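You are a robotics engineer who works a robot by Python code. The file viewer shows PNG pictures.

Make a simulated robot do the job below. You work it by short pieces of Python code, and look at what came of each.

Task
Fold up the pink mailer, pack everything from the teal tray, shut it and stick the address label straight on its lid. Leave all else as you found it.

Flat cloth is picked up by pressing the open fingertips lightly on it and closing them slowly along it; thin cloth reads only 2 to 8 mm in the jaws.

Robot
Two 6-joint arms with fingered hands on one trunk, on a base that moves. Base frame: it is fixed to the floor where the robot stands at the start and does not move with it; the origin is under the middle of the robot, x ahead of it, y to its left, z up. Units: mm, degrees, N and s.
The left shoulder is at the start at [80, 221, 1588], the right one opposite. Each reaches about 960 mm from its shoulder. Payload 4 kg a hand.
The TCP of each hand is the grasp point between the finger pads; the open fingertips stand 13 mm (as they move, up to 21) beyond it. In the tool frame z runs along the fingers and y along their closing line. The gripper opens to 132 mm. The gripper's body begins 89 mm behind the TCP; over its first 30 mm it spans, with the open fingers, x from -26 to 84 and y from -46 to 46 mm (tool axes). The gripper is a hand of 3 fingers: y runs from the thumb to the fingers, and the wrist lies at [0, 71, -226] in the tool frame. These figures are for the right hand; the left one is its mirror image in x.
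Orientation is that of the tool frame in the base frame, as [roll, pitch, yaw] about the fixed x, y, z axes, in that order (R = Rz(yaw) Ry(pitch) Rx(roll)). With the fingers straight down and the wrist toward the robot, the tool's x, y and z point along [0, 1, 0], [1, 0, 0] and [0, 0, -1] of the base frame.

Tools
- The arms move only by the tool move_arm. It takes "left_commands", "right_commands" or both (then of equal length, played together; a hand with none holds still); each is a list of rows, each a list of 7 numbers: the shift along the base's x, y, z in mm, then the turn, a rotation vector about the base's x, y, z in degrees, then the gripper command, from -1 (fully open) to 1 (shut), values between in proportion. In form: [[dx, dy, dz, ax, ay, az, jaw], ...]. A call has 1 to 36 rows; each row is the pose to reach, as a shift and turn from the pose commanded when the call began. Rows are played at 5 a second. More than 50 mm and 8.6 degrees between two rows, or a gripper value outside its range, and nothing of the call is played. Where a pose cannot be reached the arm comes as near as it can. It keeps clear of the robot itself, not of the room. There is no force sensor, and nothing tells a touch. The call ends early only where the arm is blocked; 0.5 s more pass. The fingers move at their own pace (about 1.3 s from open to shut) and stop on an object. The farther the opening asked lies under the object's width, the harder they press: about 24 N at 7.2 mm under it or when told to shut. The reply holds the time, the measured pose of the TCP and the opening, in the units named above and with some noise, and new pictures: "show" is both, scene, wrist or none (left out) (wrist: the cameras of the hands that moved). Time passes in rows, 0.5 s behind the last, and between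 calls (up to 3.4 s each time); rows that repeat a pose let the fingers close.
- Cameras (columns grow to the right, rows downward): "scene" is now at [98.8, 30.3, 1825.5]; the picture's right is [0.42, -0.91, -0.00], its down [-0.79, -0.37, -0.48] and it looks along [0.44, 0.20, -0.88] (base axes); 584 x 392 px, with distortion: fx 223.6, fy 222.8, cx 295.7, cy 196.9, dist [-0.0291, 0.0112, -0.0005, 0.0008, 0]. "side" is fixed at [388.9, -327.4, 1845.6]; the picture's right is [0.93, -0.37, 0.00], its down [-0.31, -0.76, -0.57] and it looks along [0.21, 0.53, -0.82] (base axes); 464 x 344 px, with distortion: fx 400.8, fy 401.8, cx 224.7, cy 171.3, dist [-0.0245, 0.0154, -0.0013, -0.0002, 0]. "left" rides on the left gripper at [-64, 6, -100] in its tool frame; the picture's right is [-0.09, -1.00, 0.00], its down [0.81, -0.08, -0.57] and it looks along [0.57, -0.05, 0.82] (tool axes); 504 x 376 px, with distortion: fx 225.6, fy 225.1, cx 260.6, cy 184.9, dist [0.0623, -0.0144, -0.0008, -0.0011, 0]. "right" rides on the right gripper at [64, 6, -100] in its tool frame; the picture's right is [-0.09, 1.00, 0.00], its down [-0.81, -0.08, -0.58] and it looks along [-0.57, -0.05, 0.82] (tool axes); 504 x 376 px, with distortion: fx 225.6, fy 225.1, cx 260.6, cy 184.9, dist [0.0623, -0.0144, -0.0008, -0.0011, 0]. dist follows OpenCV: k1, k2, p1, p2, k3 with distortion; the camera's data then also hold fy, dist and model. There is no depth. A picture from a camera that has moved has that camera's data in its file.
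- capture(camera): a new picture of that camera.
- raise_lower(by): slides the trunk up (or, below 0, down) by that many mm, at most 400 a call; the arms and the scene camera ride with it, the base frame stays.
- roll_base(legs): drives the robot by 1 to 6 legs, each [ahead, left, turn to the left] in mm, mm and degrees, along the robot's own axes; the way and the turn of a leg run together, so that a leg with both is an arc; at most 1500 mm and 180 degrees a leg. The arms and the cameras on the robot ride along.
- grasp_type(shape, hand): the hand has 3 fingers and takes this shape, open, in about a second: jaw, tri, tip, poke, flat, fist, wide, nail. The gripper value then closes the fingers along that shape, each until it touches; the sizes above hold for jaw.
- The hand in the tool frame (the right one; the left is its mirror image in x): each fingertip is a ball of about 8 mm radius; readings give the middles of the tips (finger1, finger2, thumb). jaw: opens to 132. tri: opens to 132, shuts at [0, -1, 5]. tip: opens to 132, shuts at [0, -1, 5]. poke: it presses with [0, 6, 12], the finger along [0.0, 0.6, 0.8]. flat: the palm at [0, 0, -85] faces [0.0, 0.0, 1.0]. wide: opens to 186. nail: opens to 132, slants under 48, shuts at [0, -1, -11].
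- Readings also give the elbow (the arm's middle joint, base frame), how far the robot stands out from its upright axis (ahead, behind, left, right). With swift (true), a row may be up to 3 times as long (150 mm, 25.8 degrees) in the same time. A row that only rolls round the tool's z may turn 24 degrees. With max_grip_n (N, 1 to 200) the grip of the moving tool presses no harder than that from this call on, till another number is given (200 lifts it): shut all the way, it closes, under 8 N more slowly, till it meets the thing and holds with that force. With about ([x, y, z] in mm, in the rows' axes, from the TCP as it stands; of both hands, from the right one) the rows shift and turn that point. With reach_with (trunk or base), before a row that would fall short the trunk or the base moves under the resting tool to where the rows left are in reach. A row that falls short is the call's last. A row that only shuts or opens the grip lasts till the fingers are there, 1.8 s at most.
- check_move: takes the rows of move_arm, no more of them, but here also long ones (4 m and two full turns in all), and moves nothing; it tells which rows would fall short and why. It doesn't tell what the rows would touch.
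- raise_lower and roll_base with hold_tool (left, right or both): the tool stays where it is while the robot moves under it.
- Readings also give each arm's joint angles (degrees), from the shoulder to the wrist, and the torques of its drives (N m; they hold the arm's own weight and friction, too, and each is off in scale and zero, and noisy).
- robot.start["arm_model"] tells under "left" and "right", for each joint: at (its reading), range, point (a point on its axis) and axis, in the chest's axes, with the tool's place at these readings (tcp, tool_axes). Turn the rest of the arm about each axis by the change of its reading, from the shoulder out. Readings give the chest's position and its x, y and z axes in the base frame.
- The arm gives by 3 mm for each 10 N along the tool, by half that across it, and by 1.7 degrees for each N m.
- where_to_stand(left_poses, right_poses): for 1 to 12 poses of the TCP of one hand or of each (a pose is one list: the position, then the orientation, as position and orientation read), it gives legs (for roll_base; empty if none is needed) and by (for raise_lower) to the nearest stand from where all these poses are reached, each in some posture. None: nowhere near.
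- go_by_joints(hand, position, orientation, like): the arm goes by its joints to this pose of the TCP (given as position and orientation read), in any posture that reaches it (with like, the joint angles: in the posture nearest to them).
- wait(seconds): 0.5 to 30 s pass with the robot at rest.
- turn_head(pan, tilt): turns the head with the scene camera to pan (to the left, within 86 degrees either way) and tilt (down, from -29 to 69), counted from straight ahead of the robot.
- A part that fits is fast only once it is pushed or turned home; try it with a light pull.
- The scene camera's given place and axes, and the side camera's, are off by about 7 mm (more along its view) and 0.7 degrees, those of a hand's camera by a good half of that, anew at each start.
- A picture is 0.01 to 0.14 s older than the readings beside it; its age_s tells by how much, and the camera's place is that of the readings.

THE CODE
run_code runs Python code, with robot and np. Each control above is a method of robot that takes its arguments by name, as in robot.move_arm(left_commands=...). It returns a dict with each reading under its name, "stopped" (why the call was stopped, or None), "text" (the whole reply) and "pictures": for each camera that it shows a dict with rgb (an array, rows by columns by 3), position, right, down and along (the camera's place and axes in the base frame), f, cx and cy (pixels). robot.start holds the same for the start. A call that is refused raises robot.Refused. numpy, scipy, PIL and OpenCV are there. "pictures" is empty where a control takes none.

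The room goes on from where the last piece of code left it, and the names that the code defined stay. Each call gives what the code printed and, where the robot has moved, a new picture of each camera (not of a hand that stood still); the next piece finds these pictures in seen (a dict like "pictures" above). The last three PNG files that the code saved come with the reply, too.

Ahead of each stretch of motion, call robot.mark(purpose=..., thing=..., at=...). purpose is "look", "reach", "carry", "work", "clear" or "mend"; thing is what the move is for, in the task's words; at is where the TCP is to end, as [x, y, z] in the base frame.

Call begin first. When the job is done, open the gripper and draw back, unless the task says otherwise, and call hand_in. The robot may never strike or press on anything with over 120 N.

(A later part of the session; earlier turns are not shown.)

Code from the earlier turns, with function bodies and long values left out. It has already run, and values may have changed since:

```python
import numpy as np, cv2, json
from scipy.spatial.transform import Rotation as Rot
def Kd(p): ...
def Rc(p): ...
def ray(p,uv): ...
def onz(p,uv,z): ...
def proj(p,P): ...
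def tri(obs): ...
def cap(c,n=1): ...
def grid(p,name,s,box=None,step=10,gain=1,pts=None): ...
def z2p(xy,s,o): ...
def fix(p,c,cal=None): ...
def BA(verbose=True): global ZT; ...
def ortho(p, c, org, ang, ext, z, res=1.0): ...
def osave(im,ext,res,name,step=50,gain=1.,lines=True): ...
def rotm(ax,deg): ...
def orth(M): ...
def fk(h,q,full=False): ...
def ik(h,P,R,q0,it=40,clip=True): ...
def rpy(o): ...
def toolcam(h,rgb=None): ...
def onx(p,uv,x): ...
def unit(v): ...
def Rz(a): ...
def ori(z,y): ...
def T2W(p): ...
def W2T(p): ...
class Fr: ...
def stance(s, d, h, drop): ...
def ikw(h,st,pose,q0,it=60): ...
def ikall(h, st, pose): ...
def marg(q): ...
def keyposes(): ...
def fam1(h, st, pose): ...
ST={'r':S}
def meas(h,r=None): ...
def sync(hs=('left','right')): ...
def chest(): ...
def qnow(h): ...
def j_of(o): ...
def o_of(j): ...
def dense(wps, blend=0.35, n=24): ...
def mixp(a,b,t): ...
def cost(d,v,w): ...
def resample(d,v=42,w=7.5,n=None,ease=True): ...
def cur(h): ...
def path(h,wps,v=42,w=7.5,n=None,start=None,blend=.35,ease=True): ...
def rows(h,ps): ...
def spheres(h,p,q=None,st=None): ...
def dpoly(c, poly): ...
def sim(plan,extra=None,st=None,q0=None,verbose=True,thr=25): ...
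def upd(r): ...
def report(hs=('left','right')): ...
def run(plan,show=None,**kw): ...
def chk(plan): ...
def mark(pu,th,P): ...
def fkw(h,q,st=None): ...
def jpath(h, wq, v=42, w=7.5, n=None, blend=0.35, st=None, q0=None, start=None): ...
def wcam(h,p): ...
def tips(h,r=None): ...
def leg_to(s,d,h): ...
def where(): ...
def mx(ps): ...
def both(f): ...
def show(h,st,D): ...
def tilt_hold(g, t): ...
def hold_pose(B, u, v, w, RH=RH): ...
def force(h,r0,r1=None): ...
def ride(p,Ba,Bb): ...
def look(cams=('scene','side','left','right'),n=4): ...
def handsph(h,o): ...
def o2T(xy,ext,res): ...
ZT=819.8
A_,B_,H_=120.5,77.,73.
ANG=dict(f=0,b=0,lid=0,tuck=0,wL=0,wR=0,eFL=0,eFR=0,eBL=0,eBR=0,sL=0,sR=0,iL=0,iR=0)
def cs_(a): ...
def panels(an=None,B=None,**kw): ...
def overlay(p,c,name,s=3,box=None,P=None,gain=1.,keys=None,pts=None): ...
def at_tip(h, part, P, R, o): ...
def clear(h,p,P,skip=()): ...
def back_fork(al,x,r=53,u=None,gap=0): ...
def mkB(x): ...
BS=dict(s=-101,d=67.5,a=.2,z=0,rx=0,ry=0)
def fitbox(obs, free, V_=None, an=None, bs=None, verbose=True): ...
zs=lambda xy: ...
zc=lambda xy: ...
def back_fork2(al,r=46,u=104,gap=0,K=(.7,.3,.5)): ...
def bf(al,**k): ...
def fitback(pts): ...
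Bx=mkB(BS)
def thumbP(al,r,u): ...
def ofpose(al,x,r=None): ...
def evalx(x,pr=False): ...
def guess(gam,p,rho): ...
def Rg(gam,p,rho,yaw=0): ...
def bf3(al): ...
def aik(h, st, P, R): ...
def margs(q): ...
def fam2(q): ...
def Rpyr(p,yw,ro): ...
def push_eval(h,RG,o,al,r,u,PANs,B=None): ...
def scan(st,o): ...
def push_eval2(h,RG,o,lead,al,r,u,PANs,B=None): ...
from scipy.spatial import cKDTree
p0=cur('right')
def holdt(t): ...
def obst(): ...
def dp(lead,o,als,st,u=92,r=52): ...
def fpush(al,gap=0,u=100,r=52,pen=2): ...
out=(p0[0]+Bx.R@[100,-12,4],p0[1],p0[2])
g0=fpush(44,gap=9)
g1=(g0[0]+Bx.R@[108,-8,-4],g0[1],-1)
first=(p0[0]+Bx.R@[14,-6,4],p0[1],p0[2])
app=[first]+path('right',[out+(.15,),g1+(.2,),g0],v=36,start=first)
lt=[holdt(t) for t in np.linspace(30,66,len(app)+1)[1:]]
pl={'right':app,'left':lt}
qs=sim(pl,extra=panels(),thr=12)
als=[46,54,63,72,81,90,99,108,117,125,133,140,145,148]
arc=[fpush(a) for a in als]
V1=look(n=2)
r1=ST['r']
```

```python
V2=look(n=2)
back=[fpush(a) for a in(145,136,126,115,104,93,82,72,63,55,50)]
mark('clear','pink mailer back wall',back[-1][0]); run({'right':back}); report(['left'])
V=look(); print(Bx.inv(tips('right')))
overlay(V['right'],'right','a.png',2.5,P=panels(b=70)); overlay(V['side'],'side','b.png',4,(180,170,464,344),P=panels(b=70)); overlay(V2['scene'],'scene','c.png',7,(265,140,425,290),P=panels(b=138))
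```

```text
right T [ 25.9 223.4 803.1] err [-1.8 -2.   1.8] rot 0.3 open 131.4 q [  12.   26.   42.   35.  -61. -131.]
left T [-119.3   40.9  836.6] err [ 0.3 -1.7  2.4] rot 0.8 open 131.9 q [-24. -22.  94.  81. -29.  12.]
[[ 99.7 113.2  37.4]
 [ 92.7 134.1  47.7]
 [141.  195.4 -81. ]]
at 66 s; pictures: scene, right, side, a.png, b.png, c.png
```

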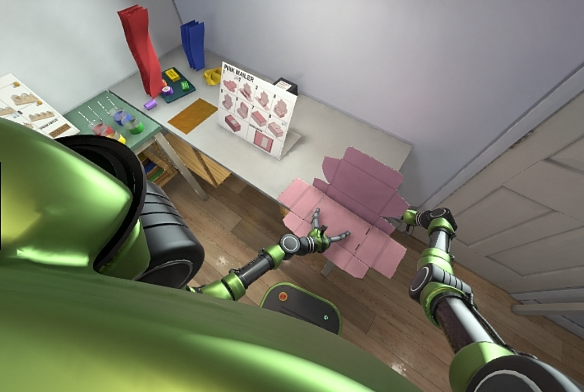

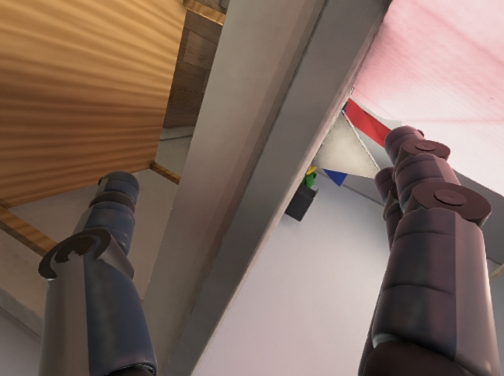

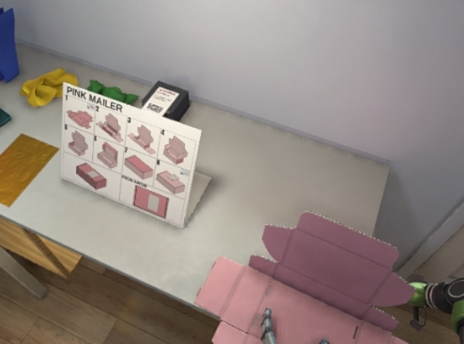

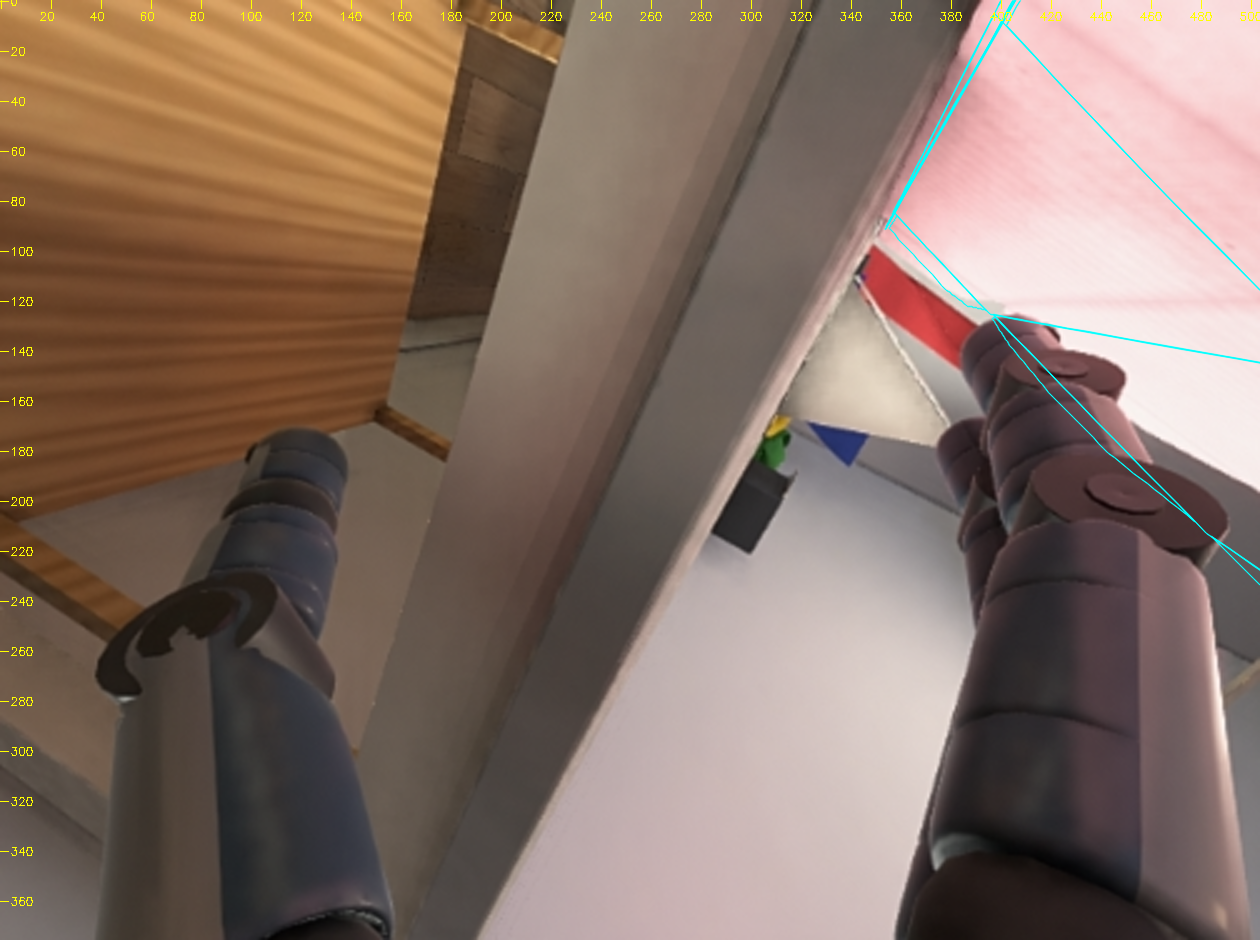

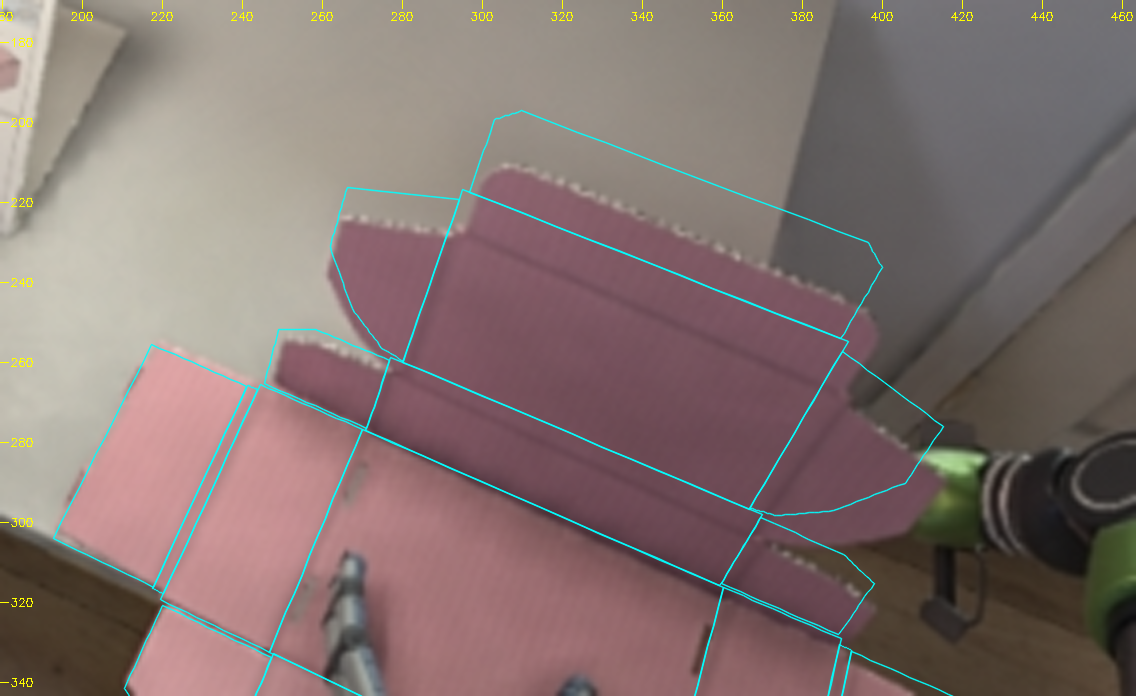

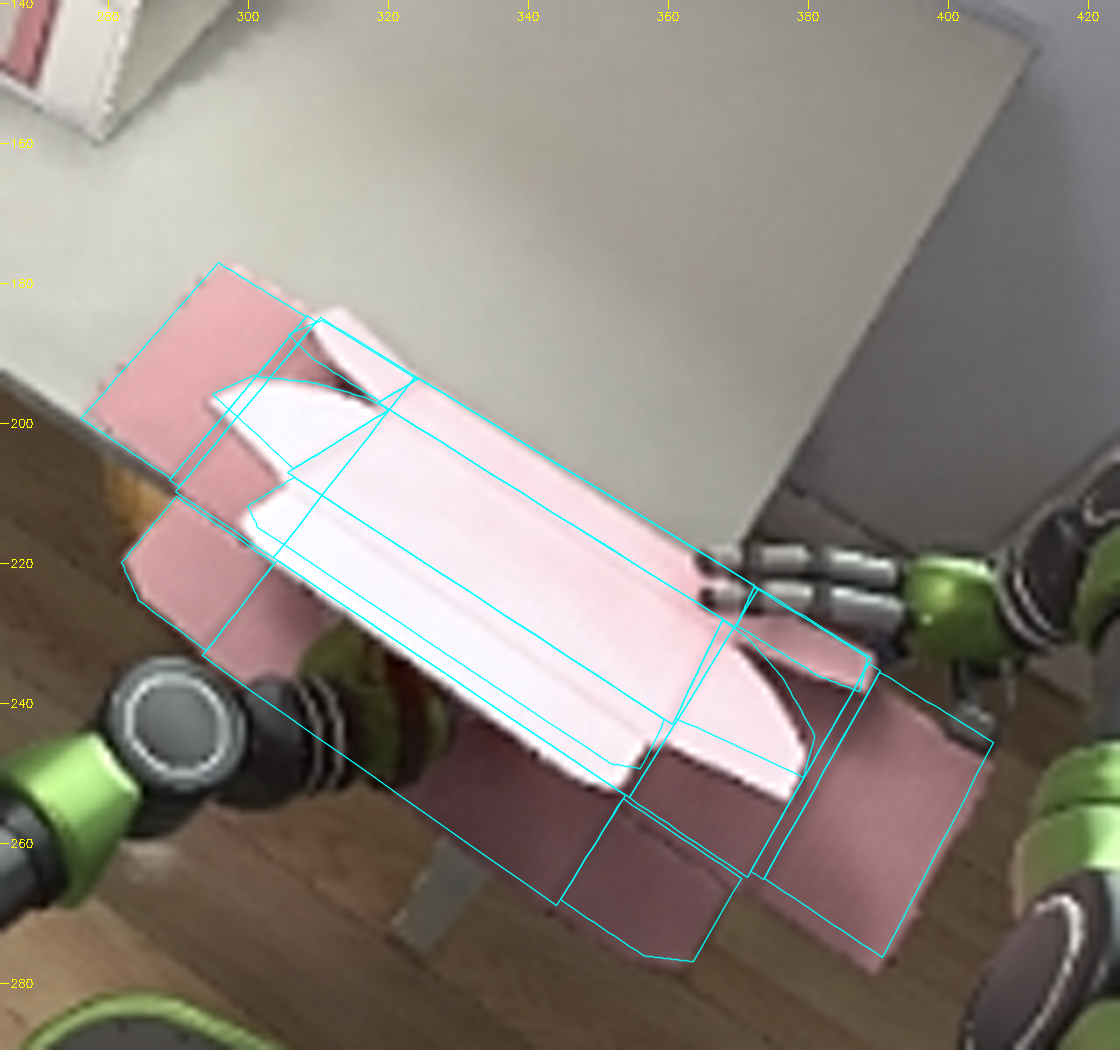

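```python
ANG['b']=77
ob=[('side','wL',4,zs((340,215))),('side','wR',4,zs((943,483))),('side','lid',3,zs((465,233))),('side','lid',2,zs((850,396))),('side','iL',2,zs((158,340))),('side','iL',3,zs((57,535))),('side','base',3,zs((365,430))),('side','base',2,zs((718,600))),('side','tuck',(3,4),zs((680,232))),('side','b',3,zs((388,368)))]
an,bs=fitbox(ob,['s','d','a','b','lid'])
ANG.update(an); BS.update(bs); Bx=mkB(BS)
overlay(V['scene'],'scene','a.png',7,(265,140,425,290)); overlay(V['left'],'left','b.png',2.5)
print(Bx.inv(tips('left')))
for t,v in((66,-24),(70,-45),(74,-48),(76,-50)):
    p=hold_pose(Bx,-21,v,-1,tilt_hold(-1,t))+(-1,); q,ok=aik('left',chest(),p[0],p[1])
    print(t,v,np.round(q),ok,[round(min(v_ for k,v_ in clear('left',p,panels(b=al)).items() if k in('lid','tuck'))) for al in(136,140,144,148,152)],round(clear('left',p,panels())['f']))
```

```text
{'s': '-98.9±1.9', 'd': '61.2±2.9', 'a': '-2.7±0.6', 'b': '76.8±4.4', 'lid': '1.2±6.0'} rms 0.39 max 1.3
[[-92.8 -14.1  30.4]
 [-94.  -23.6   8.2]
 [ 55.6 -15.   10.6]]
66 -24 [[-22. -22.  93.  80. -32.  11.]] [ True] [10, -4, -18, -4, -11] 14
70 -45 [[-23. -25.  92.  92. -31.  -4.]] [ True] [33, 17, 2, -14, -7] 5
74 -48 [[-23. -24.  89. 103. -31. -17.]] [ True] [44, 28, 12, -4, -16] 3
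76 -50 [[-23. -24.  88. 108. -32. -23.]] [ True] [50, 34, 17, 1, -16] 1
at 66 s; pictures: a.png, b.png
```

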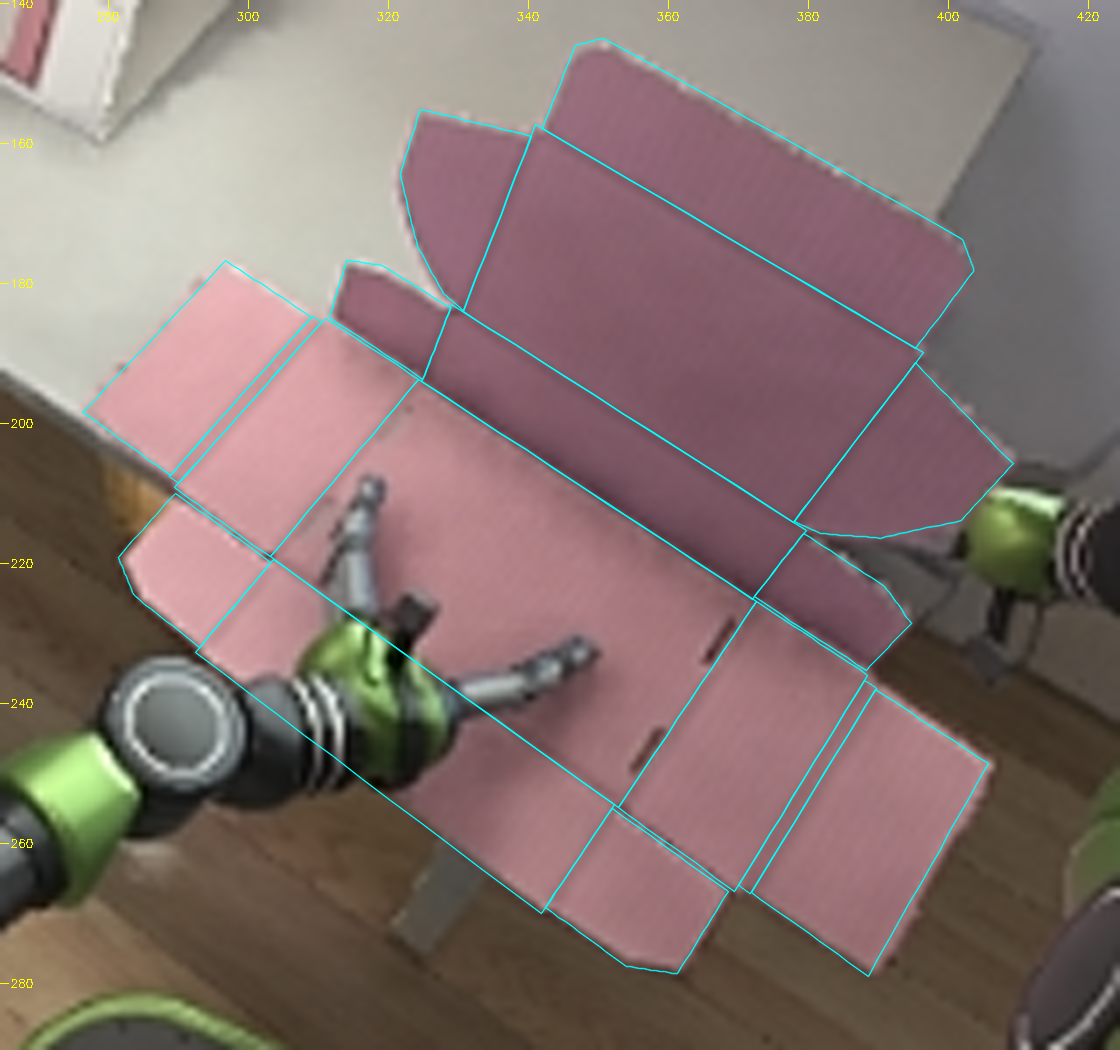

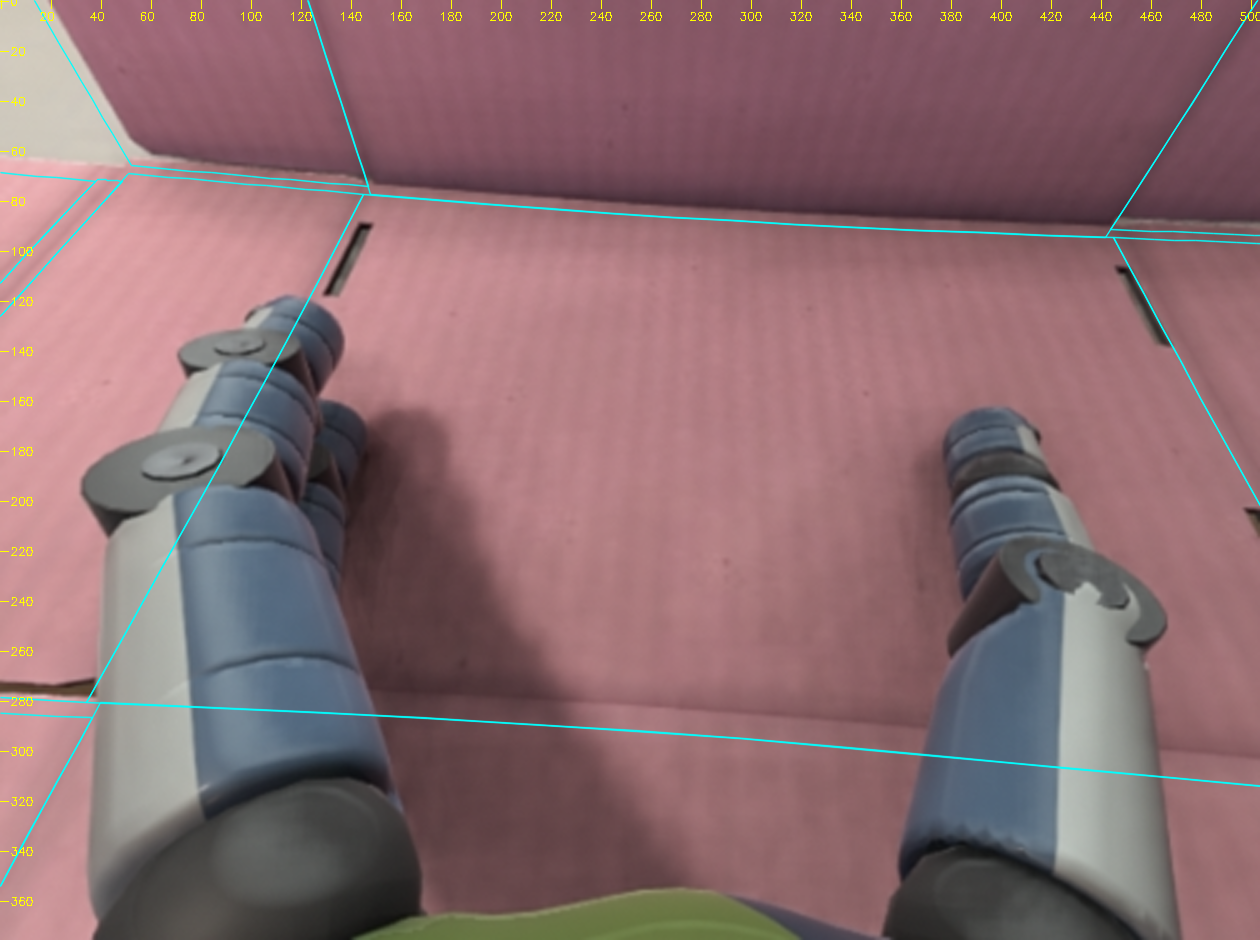

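```python
BS.update(d=62.5,a=-2.2); Bx=mkB(BS); ANG.update(b=77,lid=0)
RH73=tilt_hold(-1,73); pH=hold_pose(Bx,-25,-48,-.6,RH73)+(-1,); c0=cur('left')
lt=path('left',[(c0[0]+[0,0,9],c0[1],-1,.3),(pH[0]+[0,0,9],pH[1],-1,.3),pH],v=12)
ra=[fpush(a) for a in np.linspace(50,70,len(lt)+1)[1:]]
als=[78,88,98,108,118,128,137,144,149,151]; arc=[fpush(a) for a in als]
pl={'left':lt,'right':ra}; sim(pl,extra=panels(),thr=8)
sim({'right':arc},extra=lambda i:panels(b=als[i]-3),thr=12)
mark('reach','pink mailer base',pH[0]); run(pl); print(Bx.inv(tips('left')))
mark('work','pink mailer back wall',arc[-1][0]); run({'right':arc}); report(['left'])
V=look(n=2); print(ST['r']['right_fingertips'],Bx.inv(tips('right')))
overlay(V['right'],'right','a.png',2.5,P=panels(b=147)); overlay(V['scene'],'scene','b.png',7,(265,140,425,290),P=panels(b=147))
```

```text
left 5 rows; ik err 0.0 margin [ 83.  41.  53.  64.  84. 157.] min|q6| 29 maxstep 11 end [-22. -25.  90. 100. -31. -13.]
    base/flink -1@4, base/ftip -2@4, base/tlink -1@4, base/ttip -2@4, f/flink 5@4, f/tlink 7@4, table/flink 1@4, table/ftip -1@4, table/tlink 1@4, table/ttip -1@4, tablefront/flink 4@4, tablefront/tlink 4@4
right 5 rows; ik err 0.0 margin [ 95.  92.  38. 133.  43.  44.] min|q6| 63 maxstep 2 end [  10.   29.   40.   25.  -72. -125.]
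    b/flink 8@4, b/ftip 6@4
    hand-hand (124, 0, 'ttip', 'ftip')
right 10 rows; ik err 0.0 margin [ 97.  89.  37. 141.  29.  49.] min|q6| 75 maxstep 4 end [   8.   23.   47.   18.  -84. -118.]
    b/flink -1@0, b/ftip -3@0, eBR/flink 3@0, eBR/ftip 11@0, iR/cam 11@9, lid/flink 11@0
    hand-hand (58, 9, 'ttip', 'ftip')
left T [-123.8   15.4  836.3] err [ 1.2 -1.5  2. ] rot 0.7 open 132.0 q [-23. -25.  91. 102. -30. -15.]
right T [ 30.8 196.5 807.8] err [-1.3 -1.1 -0. ] rot 0.3 open 131.4 q [  10.   28.   44.   25.  -73. -124.]
[[-96.2 -40.3  31.5]
 [-97.8 -46.8   8.4]
 [ 50.4 -43.5   9.4]]
right T [ 35.  118.3 793.4] err [ 0.7 -1.2  4.2] rot 1.2 open 131.4 q [   9.   22.   49.   19.  -86. -118.]
left T [-125.4   14.8  837. ] err [-0.3 -0.7  2.7] rot 0.7 open 131.5 q [-23. -25.  91. 101. -31. -14.]
[[11.9, 80.2, 3.2], [-12.2, 74.4, 4.8], [-0.2, -75.6, 4.1]] [[100.5  36.1  44.3]
 [ 89.8  57.1  36.3]
 [161.2  71.4 -95.3]]
at 70 s; pictures: scene, right, left, side, a.png, b.png
```

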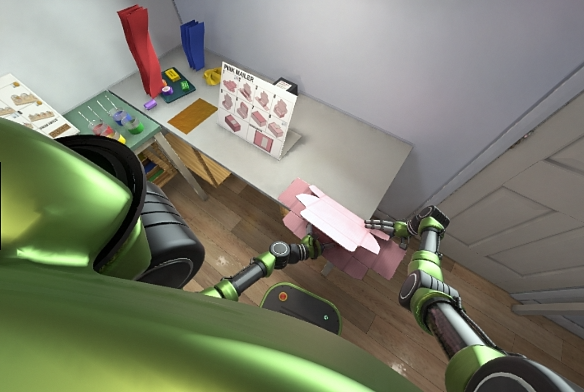

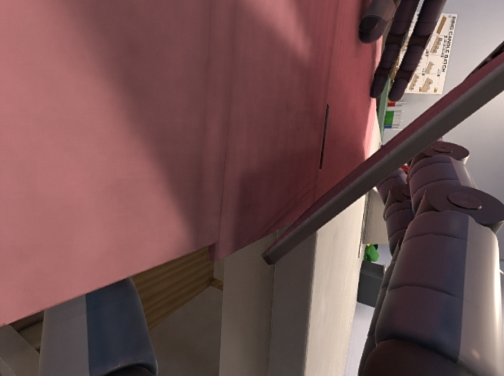

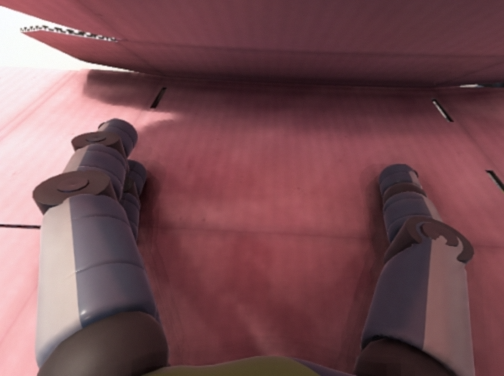

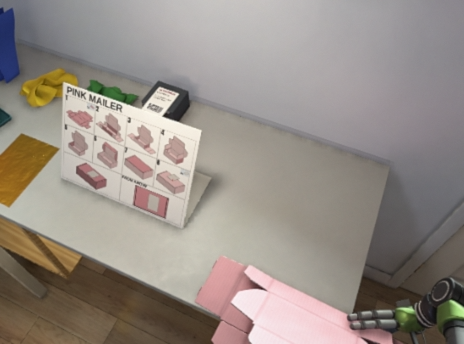

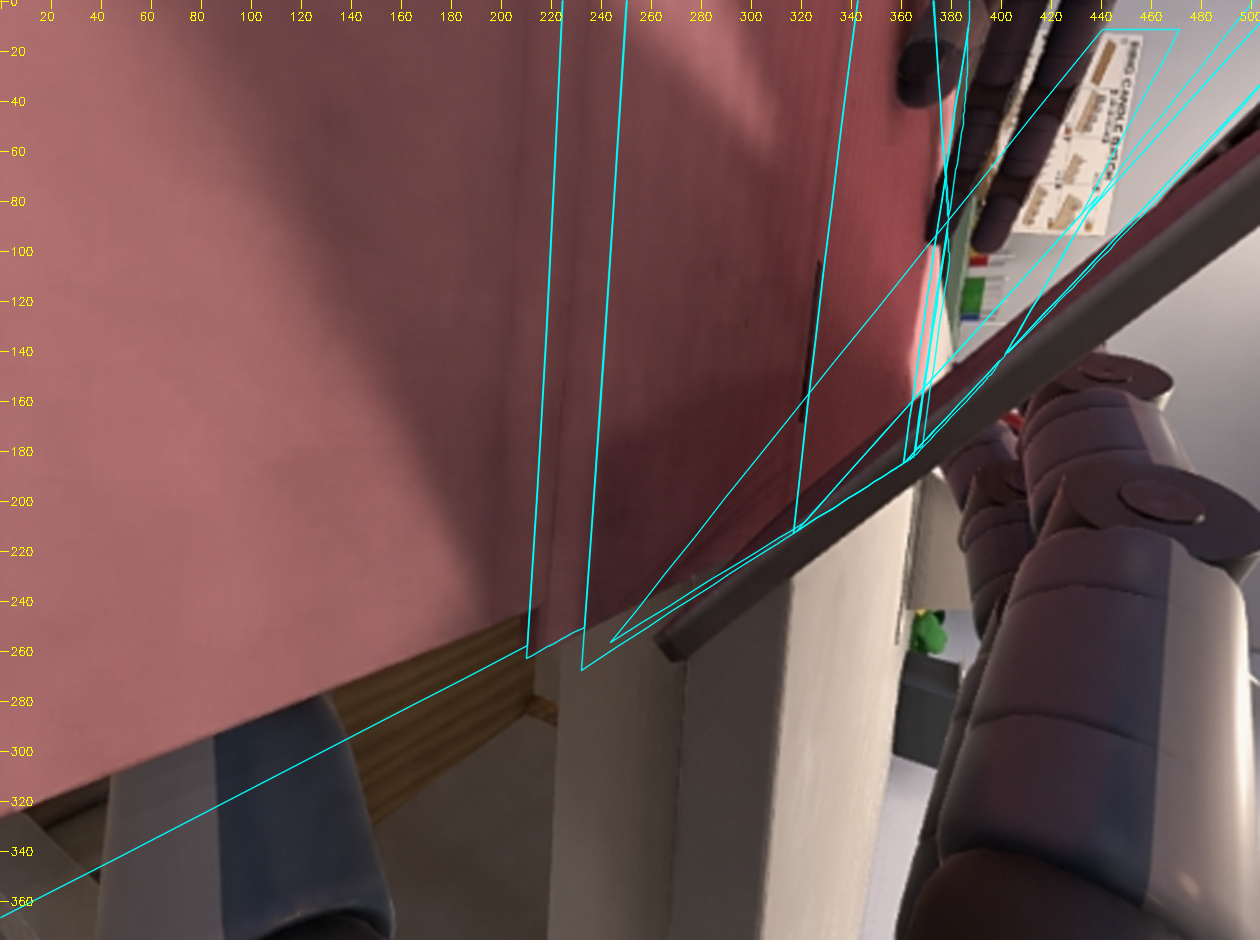

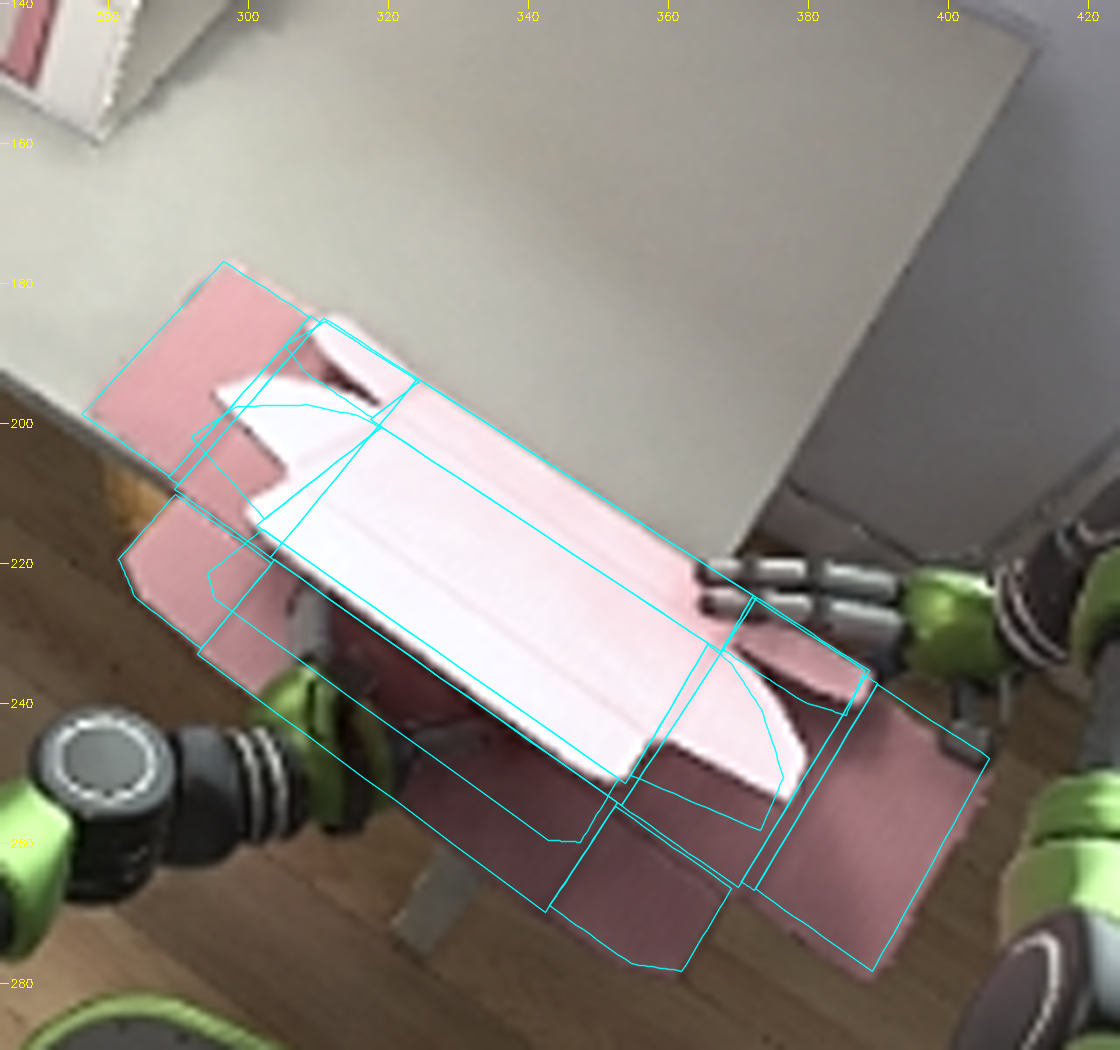

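```python
def fpush2(al):
    p=fpush(al); T=p[0]+p[1]@np.array([12,74.2,5]); R=Bx.R@rotm([0,1,0],-(al-151)*.4)@Bx.R.T@p[1]
    return (T-R@np.array([12,74.2,5]),R,-1.)
def lidang(pic=None):
    # lid angle from the pale silhouette's front edge in the scene view
    p=pic or cap('scene',2); q=fix(p,'scene'); best=[]
    g=cv2.GaussianBlur(p['rgb'][...,1].astype(np.float32),(0,0),.6)
    for al in np.arange(125,165,.5):
        P=panels(b=al)['tuck']; L=np.array([P[3]+(P[4]-P[3])*t for t in np.linspace(.05,.95,25)]); e=unit(P[3]+P[4]-P[0]-P[1])
        a=proj(q,L-4*e).astype(np.float32); b=proj(q,L+4*e).astype(np.float32)
        best.append((float((cv2.remap(g,a[:,:1],a[:,1:],1)-cv2.remap(g,b[:,:1],b[:,1:],1)).mean()),al))
    return max(best)
print(lidang())
sim({'right':[fpush2(a) for a in(155,159,163)]},extra=panels(b=148),thr=14)
run({'right':[fpush2(a) for a in(155,159)]}); print(ST['r']['right_fingertips'],lidang())
```

```text
(99.13716125488281, np.float64(138.5))
right 3 rows; ik err 0.0 margin [ 99.  87.  47. 148.  29.  55.] min|q6| 85 maxstep 1 end [   7.   21.   51.   14.  -86. -115.]
    b/flink -8@2, b/ftip -7@0, base/flink 13@2, base/ftip 12@2, eBR/flink -5@2, eBR/ftip 10@0, iR/cam 12@0, iR/palm 13@2, lid/ftip 12@0, table/ftip 13@2
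    hand-hand (74, 2, 'ttip', 'ftip')
right T [ 36.5 116.5 791.8] err [1.  1.6 6.9] rot 1.6 open 131.4 q [   8.   22.   51.   16.  -87. -116.]
[[12.3, 81.9, 1.7], [-12.2, 74.4, 4.8], [-0.2, -75.6, 4.1]] (106.5330581665039, np.float64(140.5))
at 71 s; pictures: scene, right, side
```

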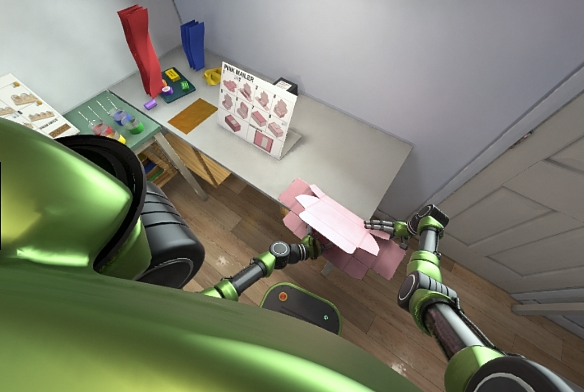

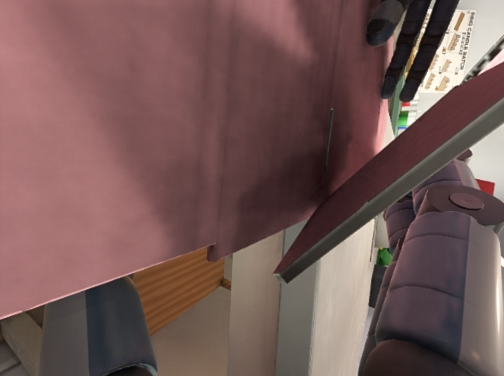

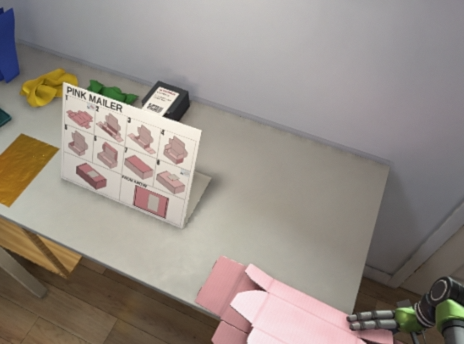

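```python
back=[fpush2(152)]+[fpush(a) for a in(142,131,120,109,98,87,77,69,65)]
mark('clear','pink mailer back wall',back[-1][0]); run({'right':back}); report(['left'])
V=look()
overlay(V['side'],'side','a.png',4,(180,170,464,344),P=panels(b=78)); overlay(V['scene'],'scene','b.png',7,(265,140,425,290),P=panels(b=78)); overlay(V['left'],'left','c.png',2.5,P=panels(b=78))
```

```text
right T [ 29.5 203.4 807.6] err [-1.5 -0.3  0.7] rot 0.4 open 131.1 q [  11.   27.   44.   27.  -71. -126.]
left T [-125.2   14.8  837.1] err [-0.1 -0.9  2.8] rot 0.7 open 131.7 q [-23. -25.  91. 101. -31. -14.]
at 74 s; pictures: scene, right, side, a.png, b.png, c.png
```

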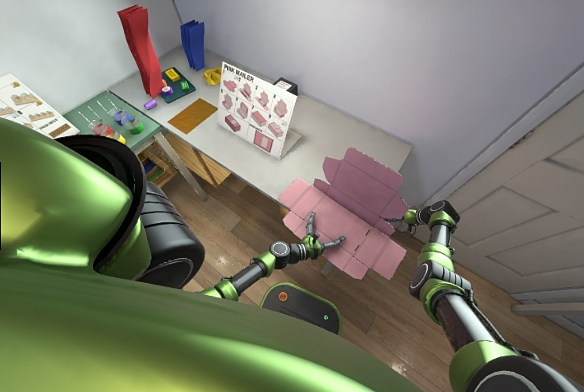

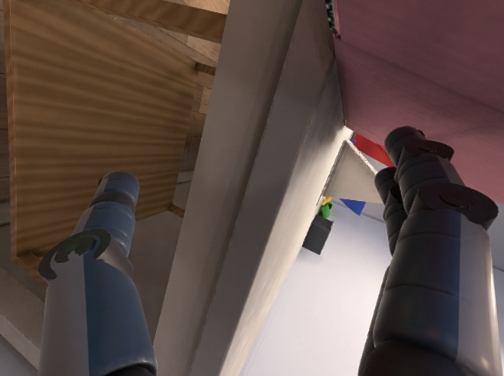

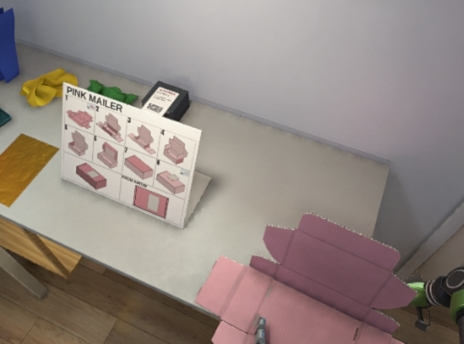

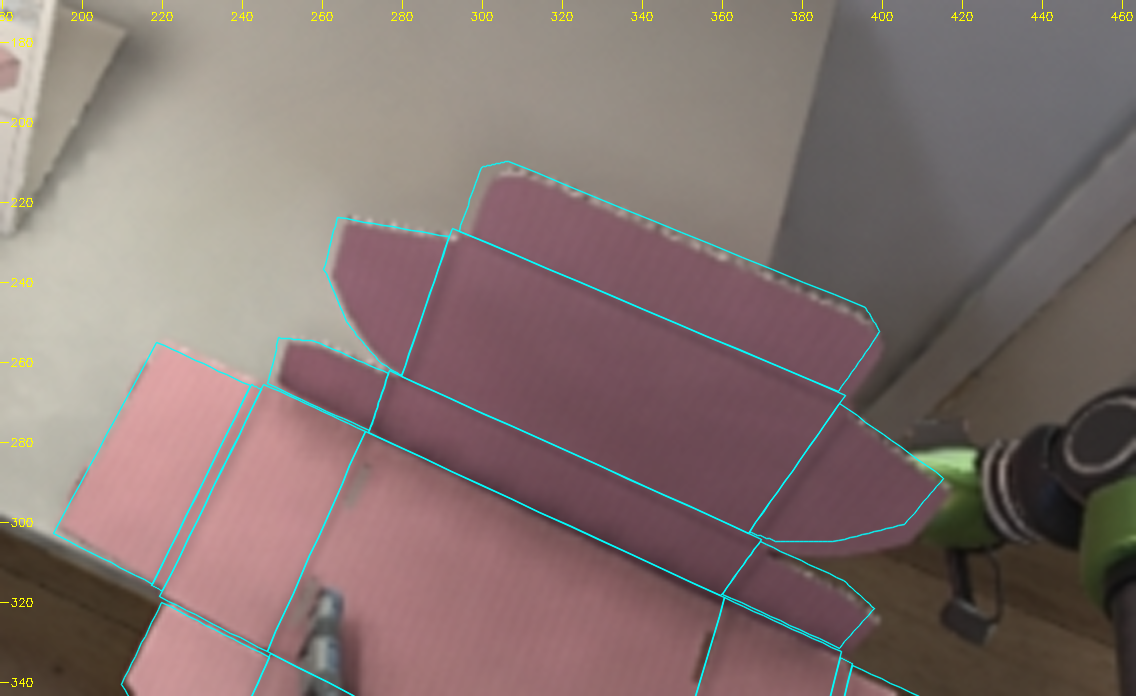

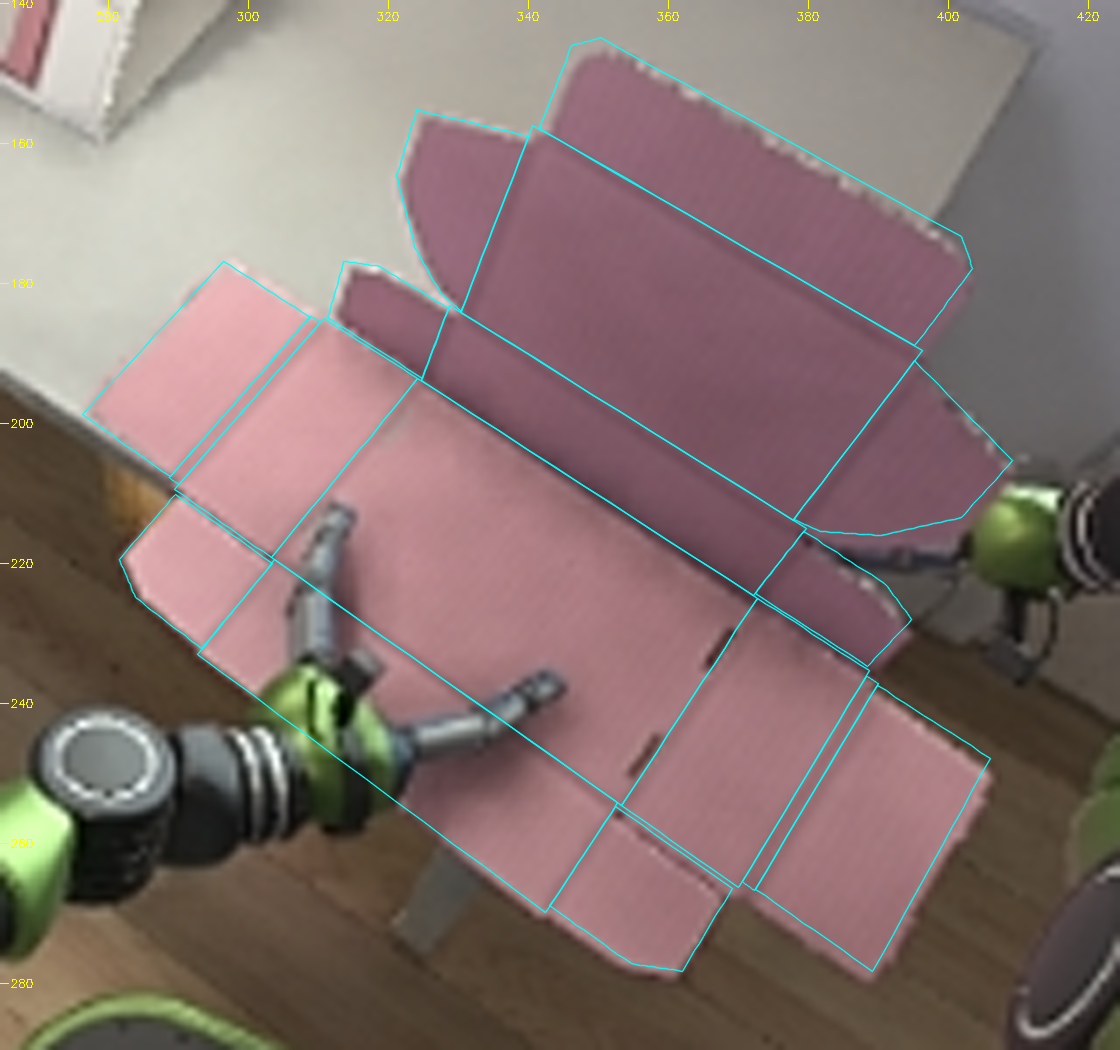

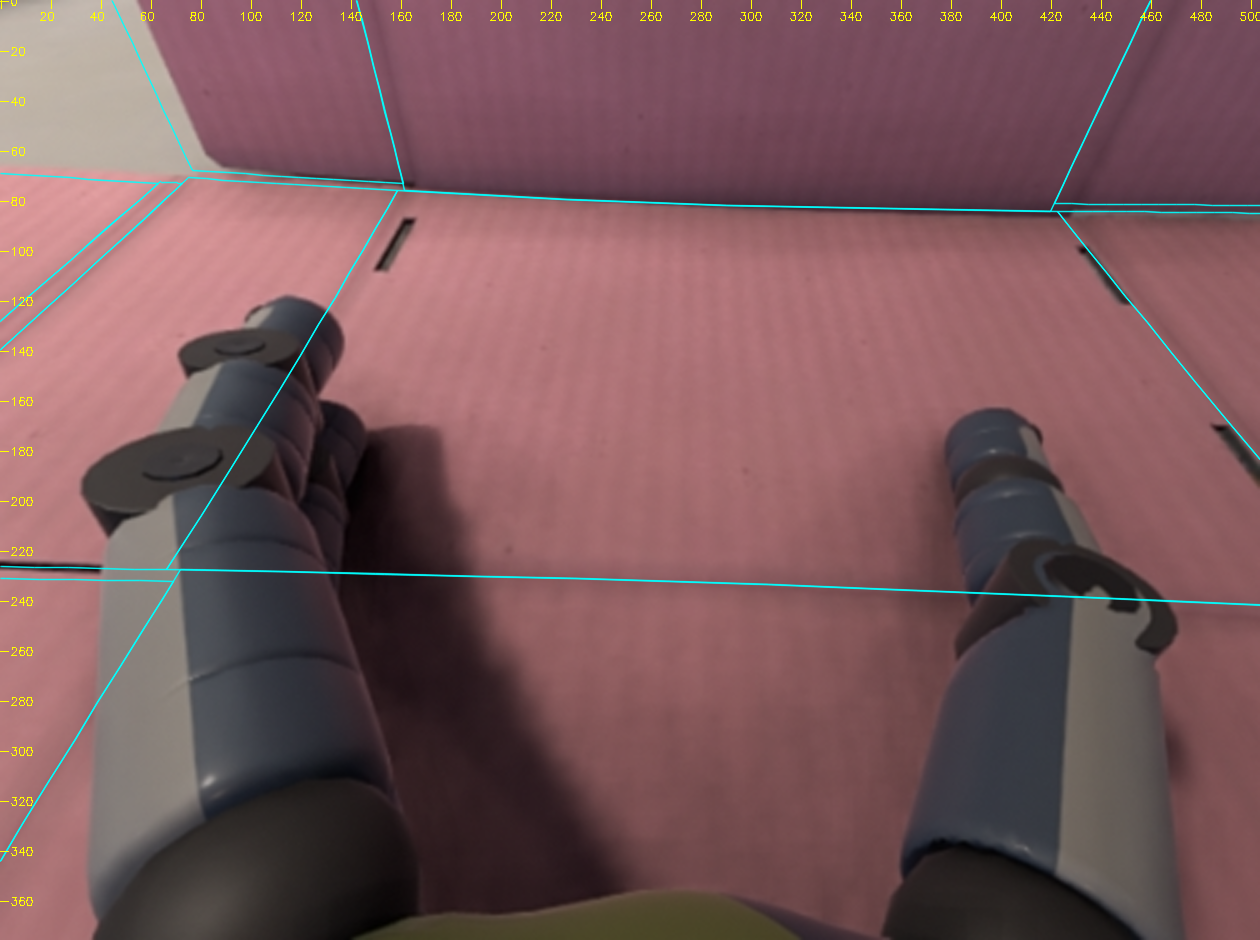

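```python
ANG['b']=78.5; BS.update(s=-97.5,d=61.5,a=-2.4); Bx=mkB(BS)
def mkgrid(ps,yws,ros,g=1):
    G=[(p,y,r) for p in ps for y in yws for r in ros]; RG=np.array([Rpyr(*x) for x in G])
    if g<0: M=np.diag([-1.,1,1]); RG=M@RG@M
    qq=Rot.from_matrix(RG).as_quat(); qq*=np.sign(qq@qq[len(qq)//2])[:,None]
    return G,RG,qq
def contact_pose(h,R,o,lead,Pc,n):
    c,rad,nm=handsph(h,o); T=[R@c[i] for i in range(len(c)) if nm[i] in lead]; T=max(T,key=lambda t:t@n); return Pc-T
def dpush(h,o,lead,steps,grid_,step=11,st=None,other=None,cap_=9,q7=None):
    # steps: (label, ball centre (world), normal (world), panels dict, contact keys)
    st=st or chest(); G,RG,qq=grid_; RW=Bx.R@RG; nb=cKDTree(qq).query_ball_point(qq,np.radians(step)/2)
    c,rad,nm=handsph(h,o); nm=np.array(nm); tipi=np.where(np.isin(nm,lead))[0]; Cs=np.einsum('nij,kj->nki',RW,c); best=None; back=[]
    for lab,Pc,n,PP,keys in steps:
        T=Cs[np.arange(len(RG)),tipi[(Cs[:,tipi]@n).argmax(1)]]; P=Pc-T; Wd=Cs+P[:,None]; near=(np.linalg.norm(Cs-T[:,None],axis=2)<22)|np.isin(np.arange(len(c)),tipi)[None]; m=np.full(len(RG),99.)
        for k,poly in PP.items():
            d=dpoly(Wd.reshape(-1,3),poly).reshape(len(RG),-1)-rad-1.5
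            if k in keys: d=np.where(near,99,d)+5
            m=np.minimum(m,d.min(1))
        Tt=W2T(Wd); dt=np.linalg.norm(np.maximum(np.stack([Tt[...,0],-Tt[...,1],Tt[...,2]-ZT],-1),0),axis=-1)-rad-2; m=np.minimum(m,dt.min(1))
        if other is not None:
            for oc,orr in zip(other[0][::2],other[1][::2]): m=np.minimum(m,(np.linalg.norm(Wd-oc,axis=2)-rad-orr-8).min(1))
        q,ok=aik(h,st,P,RW); sc=np.where(ok,np.minimum(np.minimum(m,cap_),np.minimum(margs(q)-3,np.abs(q[:,4])-20)),-99)
        if q7: sc=np.where((q[:,5]>q7[0])&(q[:,5]<q7[1]),sc,-99)
        loc=np.maximum(0,cap_-sc)**2*3+np.maximum(0,20-m)*.3+np.maximum(0,25-margs(q))*.1
        if best is None: best=loc; back.append((None,m,q))
        else:
            bi=np.zeros(len(RG),int); nbv=np.zeros(len(RG))
            for i,n_ in enumerate(nb):
                v=best[n_]+.03*(np.degrees(2*np.linalg.norm(qq[n_]-qq[i],axis=1)))**2; j=v.argmin(); bi[i]=n_[j]; nbv[i]=v[j]
            best=nbv+loc; back.append((bi,m,q))
    i=int(best.argmin()); print(h,lead,o,'cost %.0f'%best[i]); out=[]
    for s_,(bi,m,q) in zip(steps[::-1],back[::-1]):
        out.append((s_[0],G[i],round(m[i]),np.round(q[i]).astype(int).tolist())); i=bi[i] if bi is not None else i
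    for x in out[::-1]: print('  ',x)
    return out[::-1]
def ear_contact(key,ang,x=52,y=38,gap=0,**kw):
    P=panels(**{key:ang},**kw); E=P[key]; d=unit(E[1]-E[0]); e=unit(E[4]-E[0]); E2=panels(**{key:ang+1},**kw)[key]; n=np.cross(d,e); n*=np.sign(n@(E2[1]-E[1]))
    return E[0]+x*d+(y-2.5)*e-(8.5+gap)*n,n,P
def sub(P,keys): return {k:P[k] for k in keys}
steps=[]
for a in(0,20,40,60,80,100,120,135,150):
    Pc,n,P=ear_contact('eBR',a); steps.append((a,Pc,n,sub(P,('b','eBR','lid','wR','sR','iR','base')),('eBR',)))
gr=mkgrid(range(14,71,7),range(-42,36,7),range(-42,71,7))
oth=spheres('left',cur('left'))
for o_ in(0,60): dpush('right',o_,('ftip','ttip') if o_==0 else('ftip',),steps,gr,other=oth)
```

```text
right ('ftip', 'ttip') 0 cost 100
   (0, (28, 7, -28), 8, [18, 18, 64, 21, -105, -81])
   (20, (35, 0, -21), 6, [16, 9, 81, 16, -104, -76])
   (40, (35, -7, -21), 7, [16, 3, 89, 18, -104, -68])
   (60, (28, -7, -21), 8, [17, 1, 89, 25, -101, -70])
   (80, (28, -14, -14), 9, [14, -5, 96, 24, -94, -66])
   (100, (28, -14, -14), 9, [11, -5, 96, 24, -93, -63])
   (120, (28, -14, -7), 10, [6, -9, 100, 22, -88, -64])
   (135, (28, -14, -7), 9, [4, -8, 99, 22, -87, -62])
   (150, (28, -14, -7), 9, [3, -6, 97, 22, -86, -61])
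right ('ftip',) 60 cost 43
   (0, (21, 35, 14), 8, [16, 37, 27, 30, -76, -146])
   (20, (28, 35, 21), 11, [15, 24, 54, 27, -81, -145])
   (40, (35, 35, 28), 8, [15, 14, 70, 25, -81, -149])
   (60, (42, 28, 35), 11, [13, 7, 84, 22, -77, -145])
   (80, (42, 21, 49), 10, [12, 2, 89, 27, -69, -150])
   (100, (42, 14, 56), 12, [10, -1, 92, 28, -63, -149])
   (120, (42, 7, 63), 13, [7, -4, 94, 27, -55, -146])
   (135, (42, 0, 63), 15, [4, -6, 96, 20, -51, -135])
   (150, (42, -7, 63), 13, [2, -7, 97, 12, -48, -123])
at 74 s; pictures: none, as the robot has not moved
```

```python
def wall_contact(key,al,u,r,gap=0,**kw):
    g=1 if key=='b' else -1; co,si=cs_(al); e=np.array([0,g*co,si]); n=np.array([0,-g*si,co])
    return Bx.p(np.array([u,g*B_,1.5])+r*e-(8.5+gap)*n),Bx.R@n,panels(**{key:al},**kw)
RH8=tilt_hold(-1,8); pH2=hold_pose(Bx,-22,12,-3.5,RH8)+(-1,)
print({k:round(v) for k,v in clear('left',pH2,panels(f=137,eBR=78)).items() if v<25},aik('left',chest(),pH2[0],pH2[1]))
steps=[]
for a in(-8,10,28,46,64,82,100,118,138):
    Pc,n,P=wall_contact('f',a,92,60,eBR=80); steps.append((a,Pc,n,sub(P,('f','eFR','eBR','wR','sR','iR','base')),('f','eFR')))
gr2=mkgrid(range(0,57,7),range(-70,1,7),range(-84,50,7))
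oth2=spheres('left',pH2)
for o_ in(132,70): dpush('right',o_,('ftip',),steps,gr2,other=oth2)
```

```text
{'base': -7, 'f': 6, 'lid': 16, 'sL': 15} (array([[-17.6,   5.4,  88.6,  38.8, -84.5,  90.3]]), array([ True]))
right ('ftip',) 132 cost 11
   (-8, (0, -49, 14), 10, [-65, -25, 66, -87, -37, 104])
   (10, (0, -49, 14), 15, [-67, -27, 72, -81, -38, 99])
   (28, (0, -49, 14), 19, [-64, -30, 78, -78, -37, 93])
   (46, (0, -49, 14), 22, [-58, -31, 82, -77, -33, 86])
   (64, (7, -49, 14), 22, [-49, -35, 93, -53, -30, 56])
   (82, (14, -49, 14), 22, [-39, -36, 101, -30, -33, 26])
   (100, (14, -49, 14), 21, [-32, -35, 100, -23, -31, 13])
   (118, (14, -49, 14), 19, [-26, -33, 99, -16, -30, 2])
   (138, (14, -49, 14), 13, [-21, -30, 96, -11, -29, -6])
right ('ftip',) 70 cost 154
   (-8, (0, -70, 49), 3, [-86, -16, 65, -57, -89, 79])
   (10, (0, -70, 49), 7, [-87, -18, 71, -56, -92, 77])
   (28, (0, -70, 49), 12, [-86, -20, 77, -57, -93, 73])
   (46, (0, -70, 42), 17, [-83, -23, 82, -58, -88, 74])
   (64, (0, -70, 35), 20, [-78, -25, 87, -58, -82, 75])
   (82, (0, -70, 28), 15, [-72, -26, 90, -59, -73, 76])
   (100, (0, -70, 28), 12, [-65, -26, 90, -61, -69, 72])
   (118, (0, -70, 28), 10, [-59, -25, 89, -62, -64, 70])
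   (138, (0, -70, 28), 12, [-48, -26, 90, -65, -55, 65])
at 74 s; pictures: none, as the robot has not moved
```

```python
gr2=mkgrid(range(-7,43,7),range(-28,8,7),range(-63,43,7))
o1=dpush('right',132,('ftip',),steps,gr2,other=oth2)
```

```text
right ('ftip',) 132 cost 15
   (-8, (-7, -28, -56), 9, [3, -17, 52, 85, -74, -85])
   (10, (-7, -28, -56), 14, [3, -21, 60, 84, -75, -81])
   (28, (-7, -28, -56), 18, [3, -23, 66, 83, -75, -77])
   (46, (-7, -28, -56), 12, [4, -25, 71, 81, -77, -73])
   (64, (-7, -28, -56), 14, [2, -28, 81, 81, -76, -67])
   (82, (-7, -28, -56), 19, [4, -27, 82, 80, -78, -65])
   (100, (-7, -28, -56), 19, [5, -25, 82, 79, -79, -63])
   (118, (-7, -28, -56), 15, [6, -23, 80, 78, -80, -63])
   (138, (-7, -28, -56), 9, [7, -19, 75, 78, -80, -64])
at 74 s; pictures: none, as the robot has not moved
```

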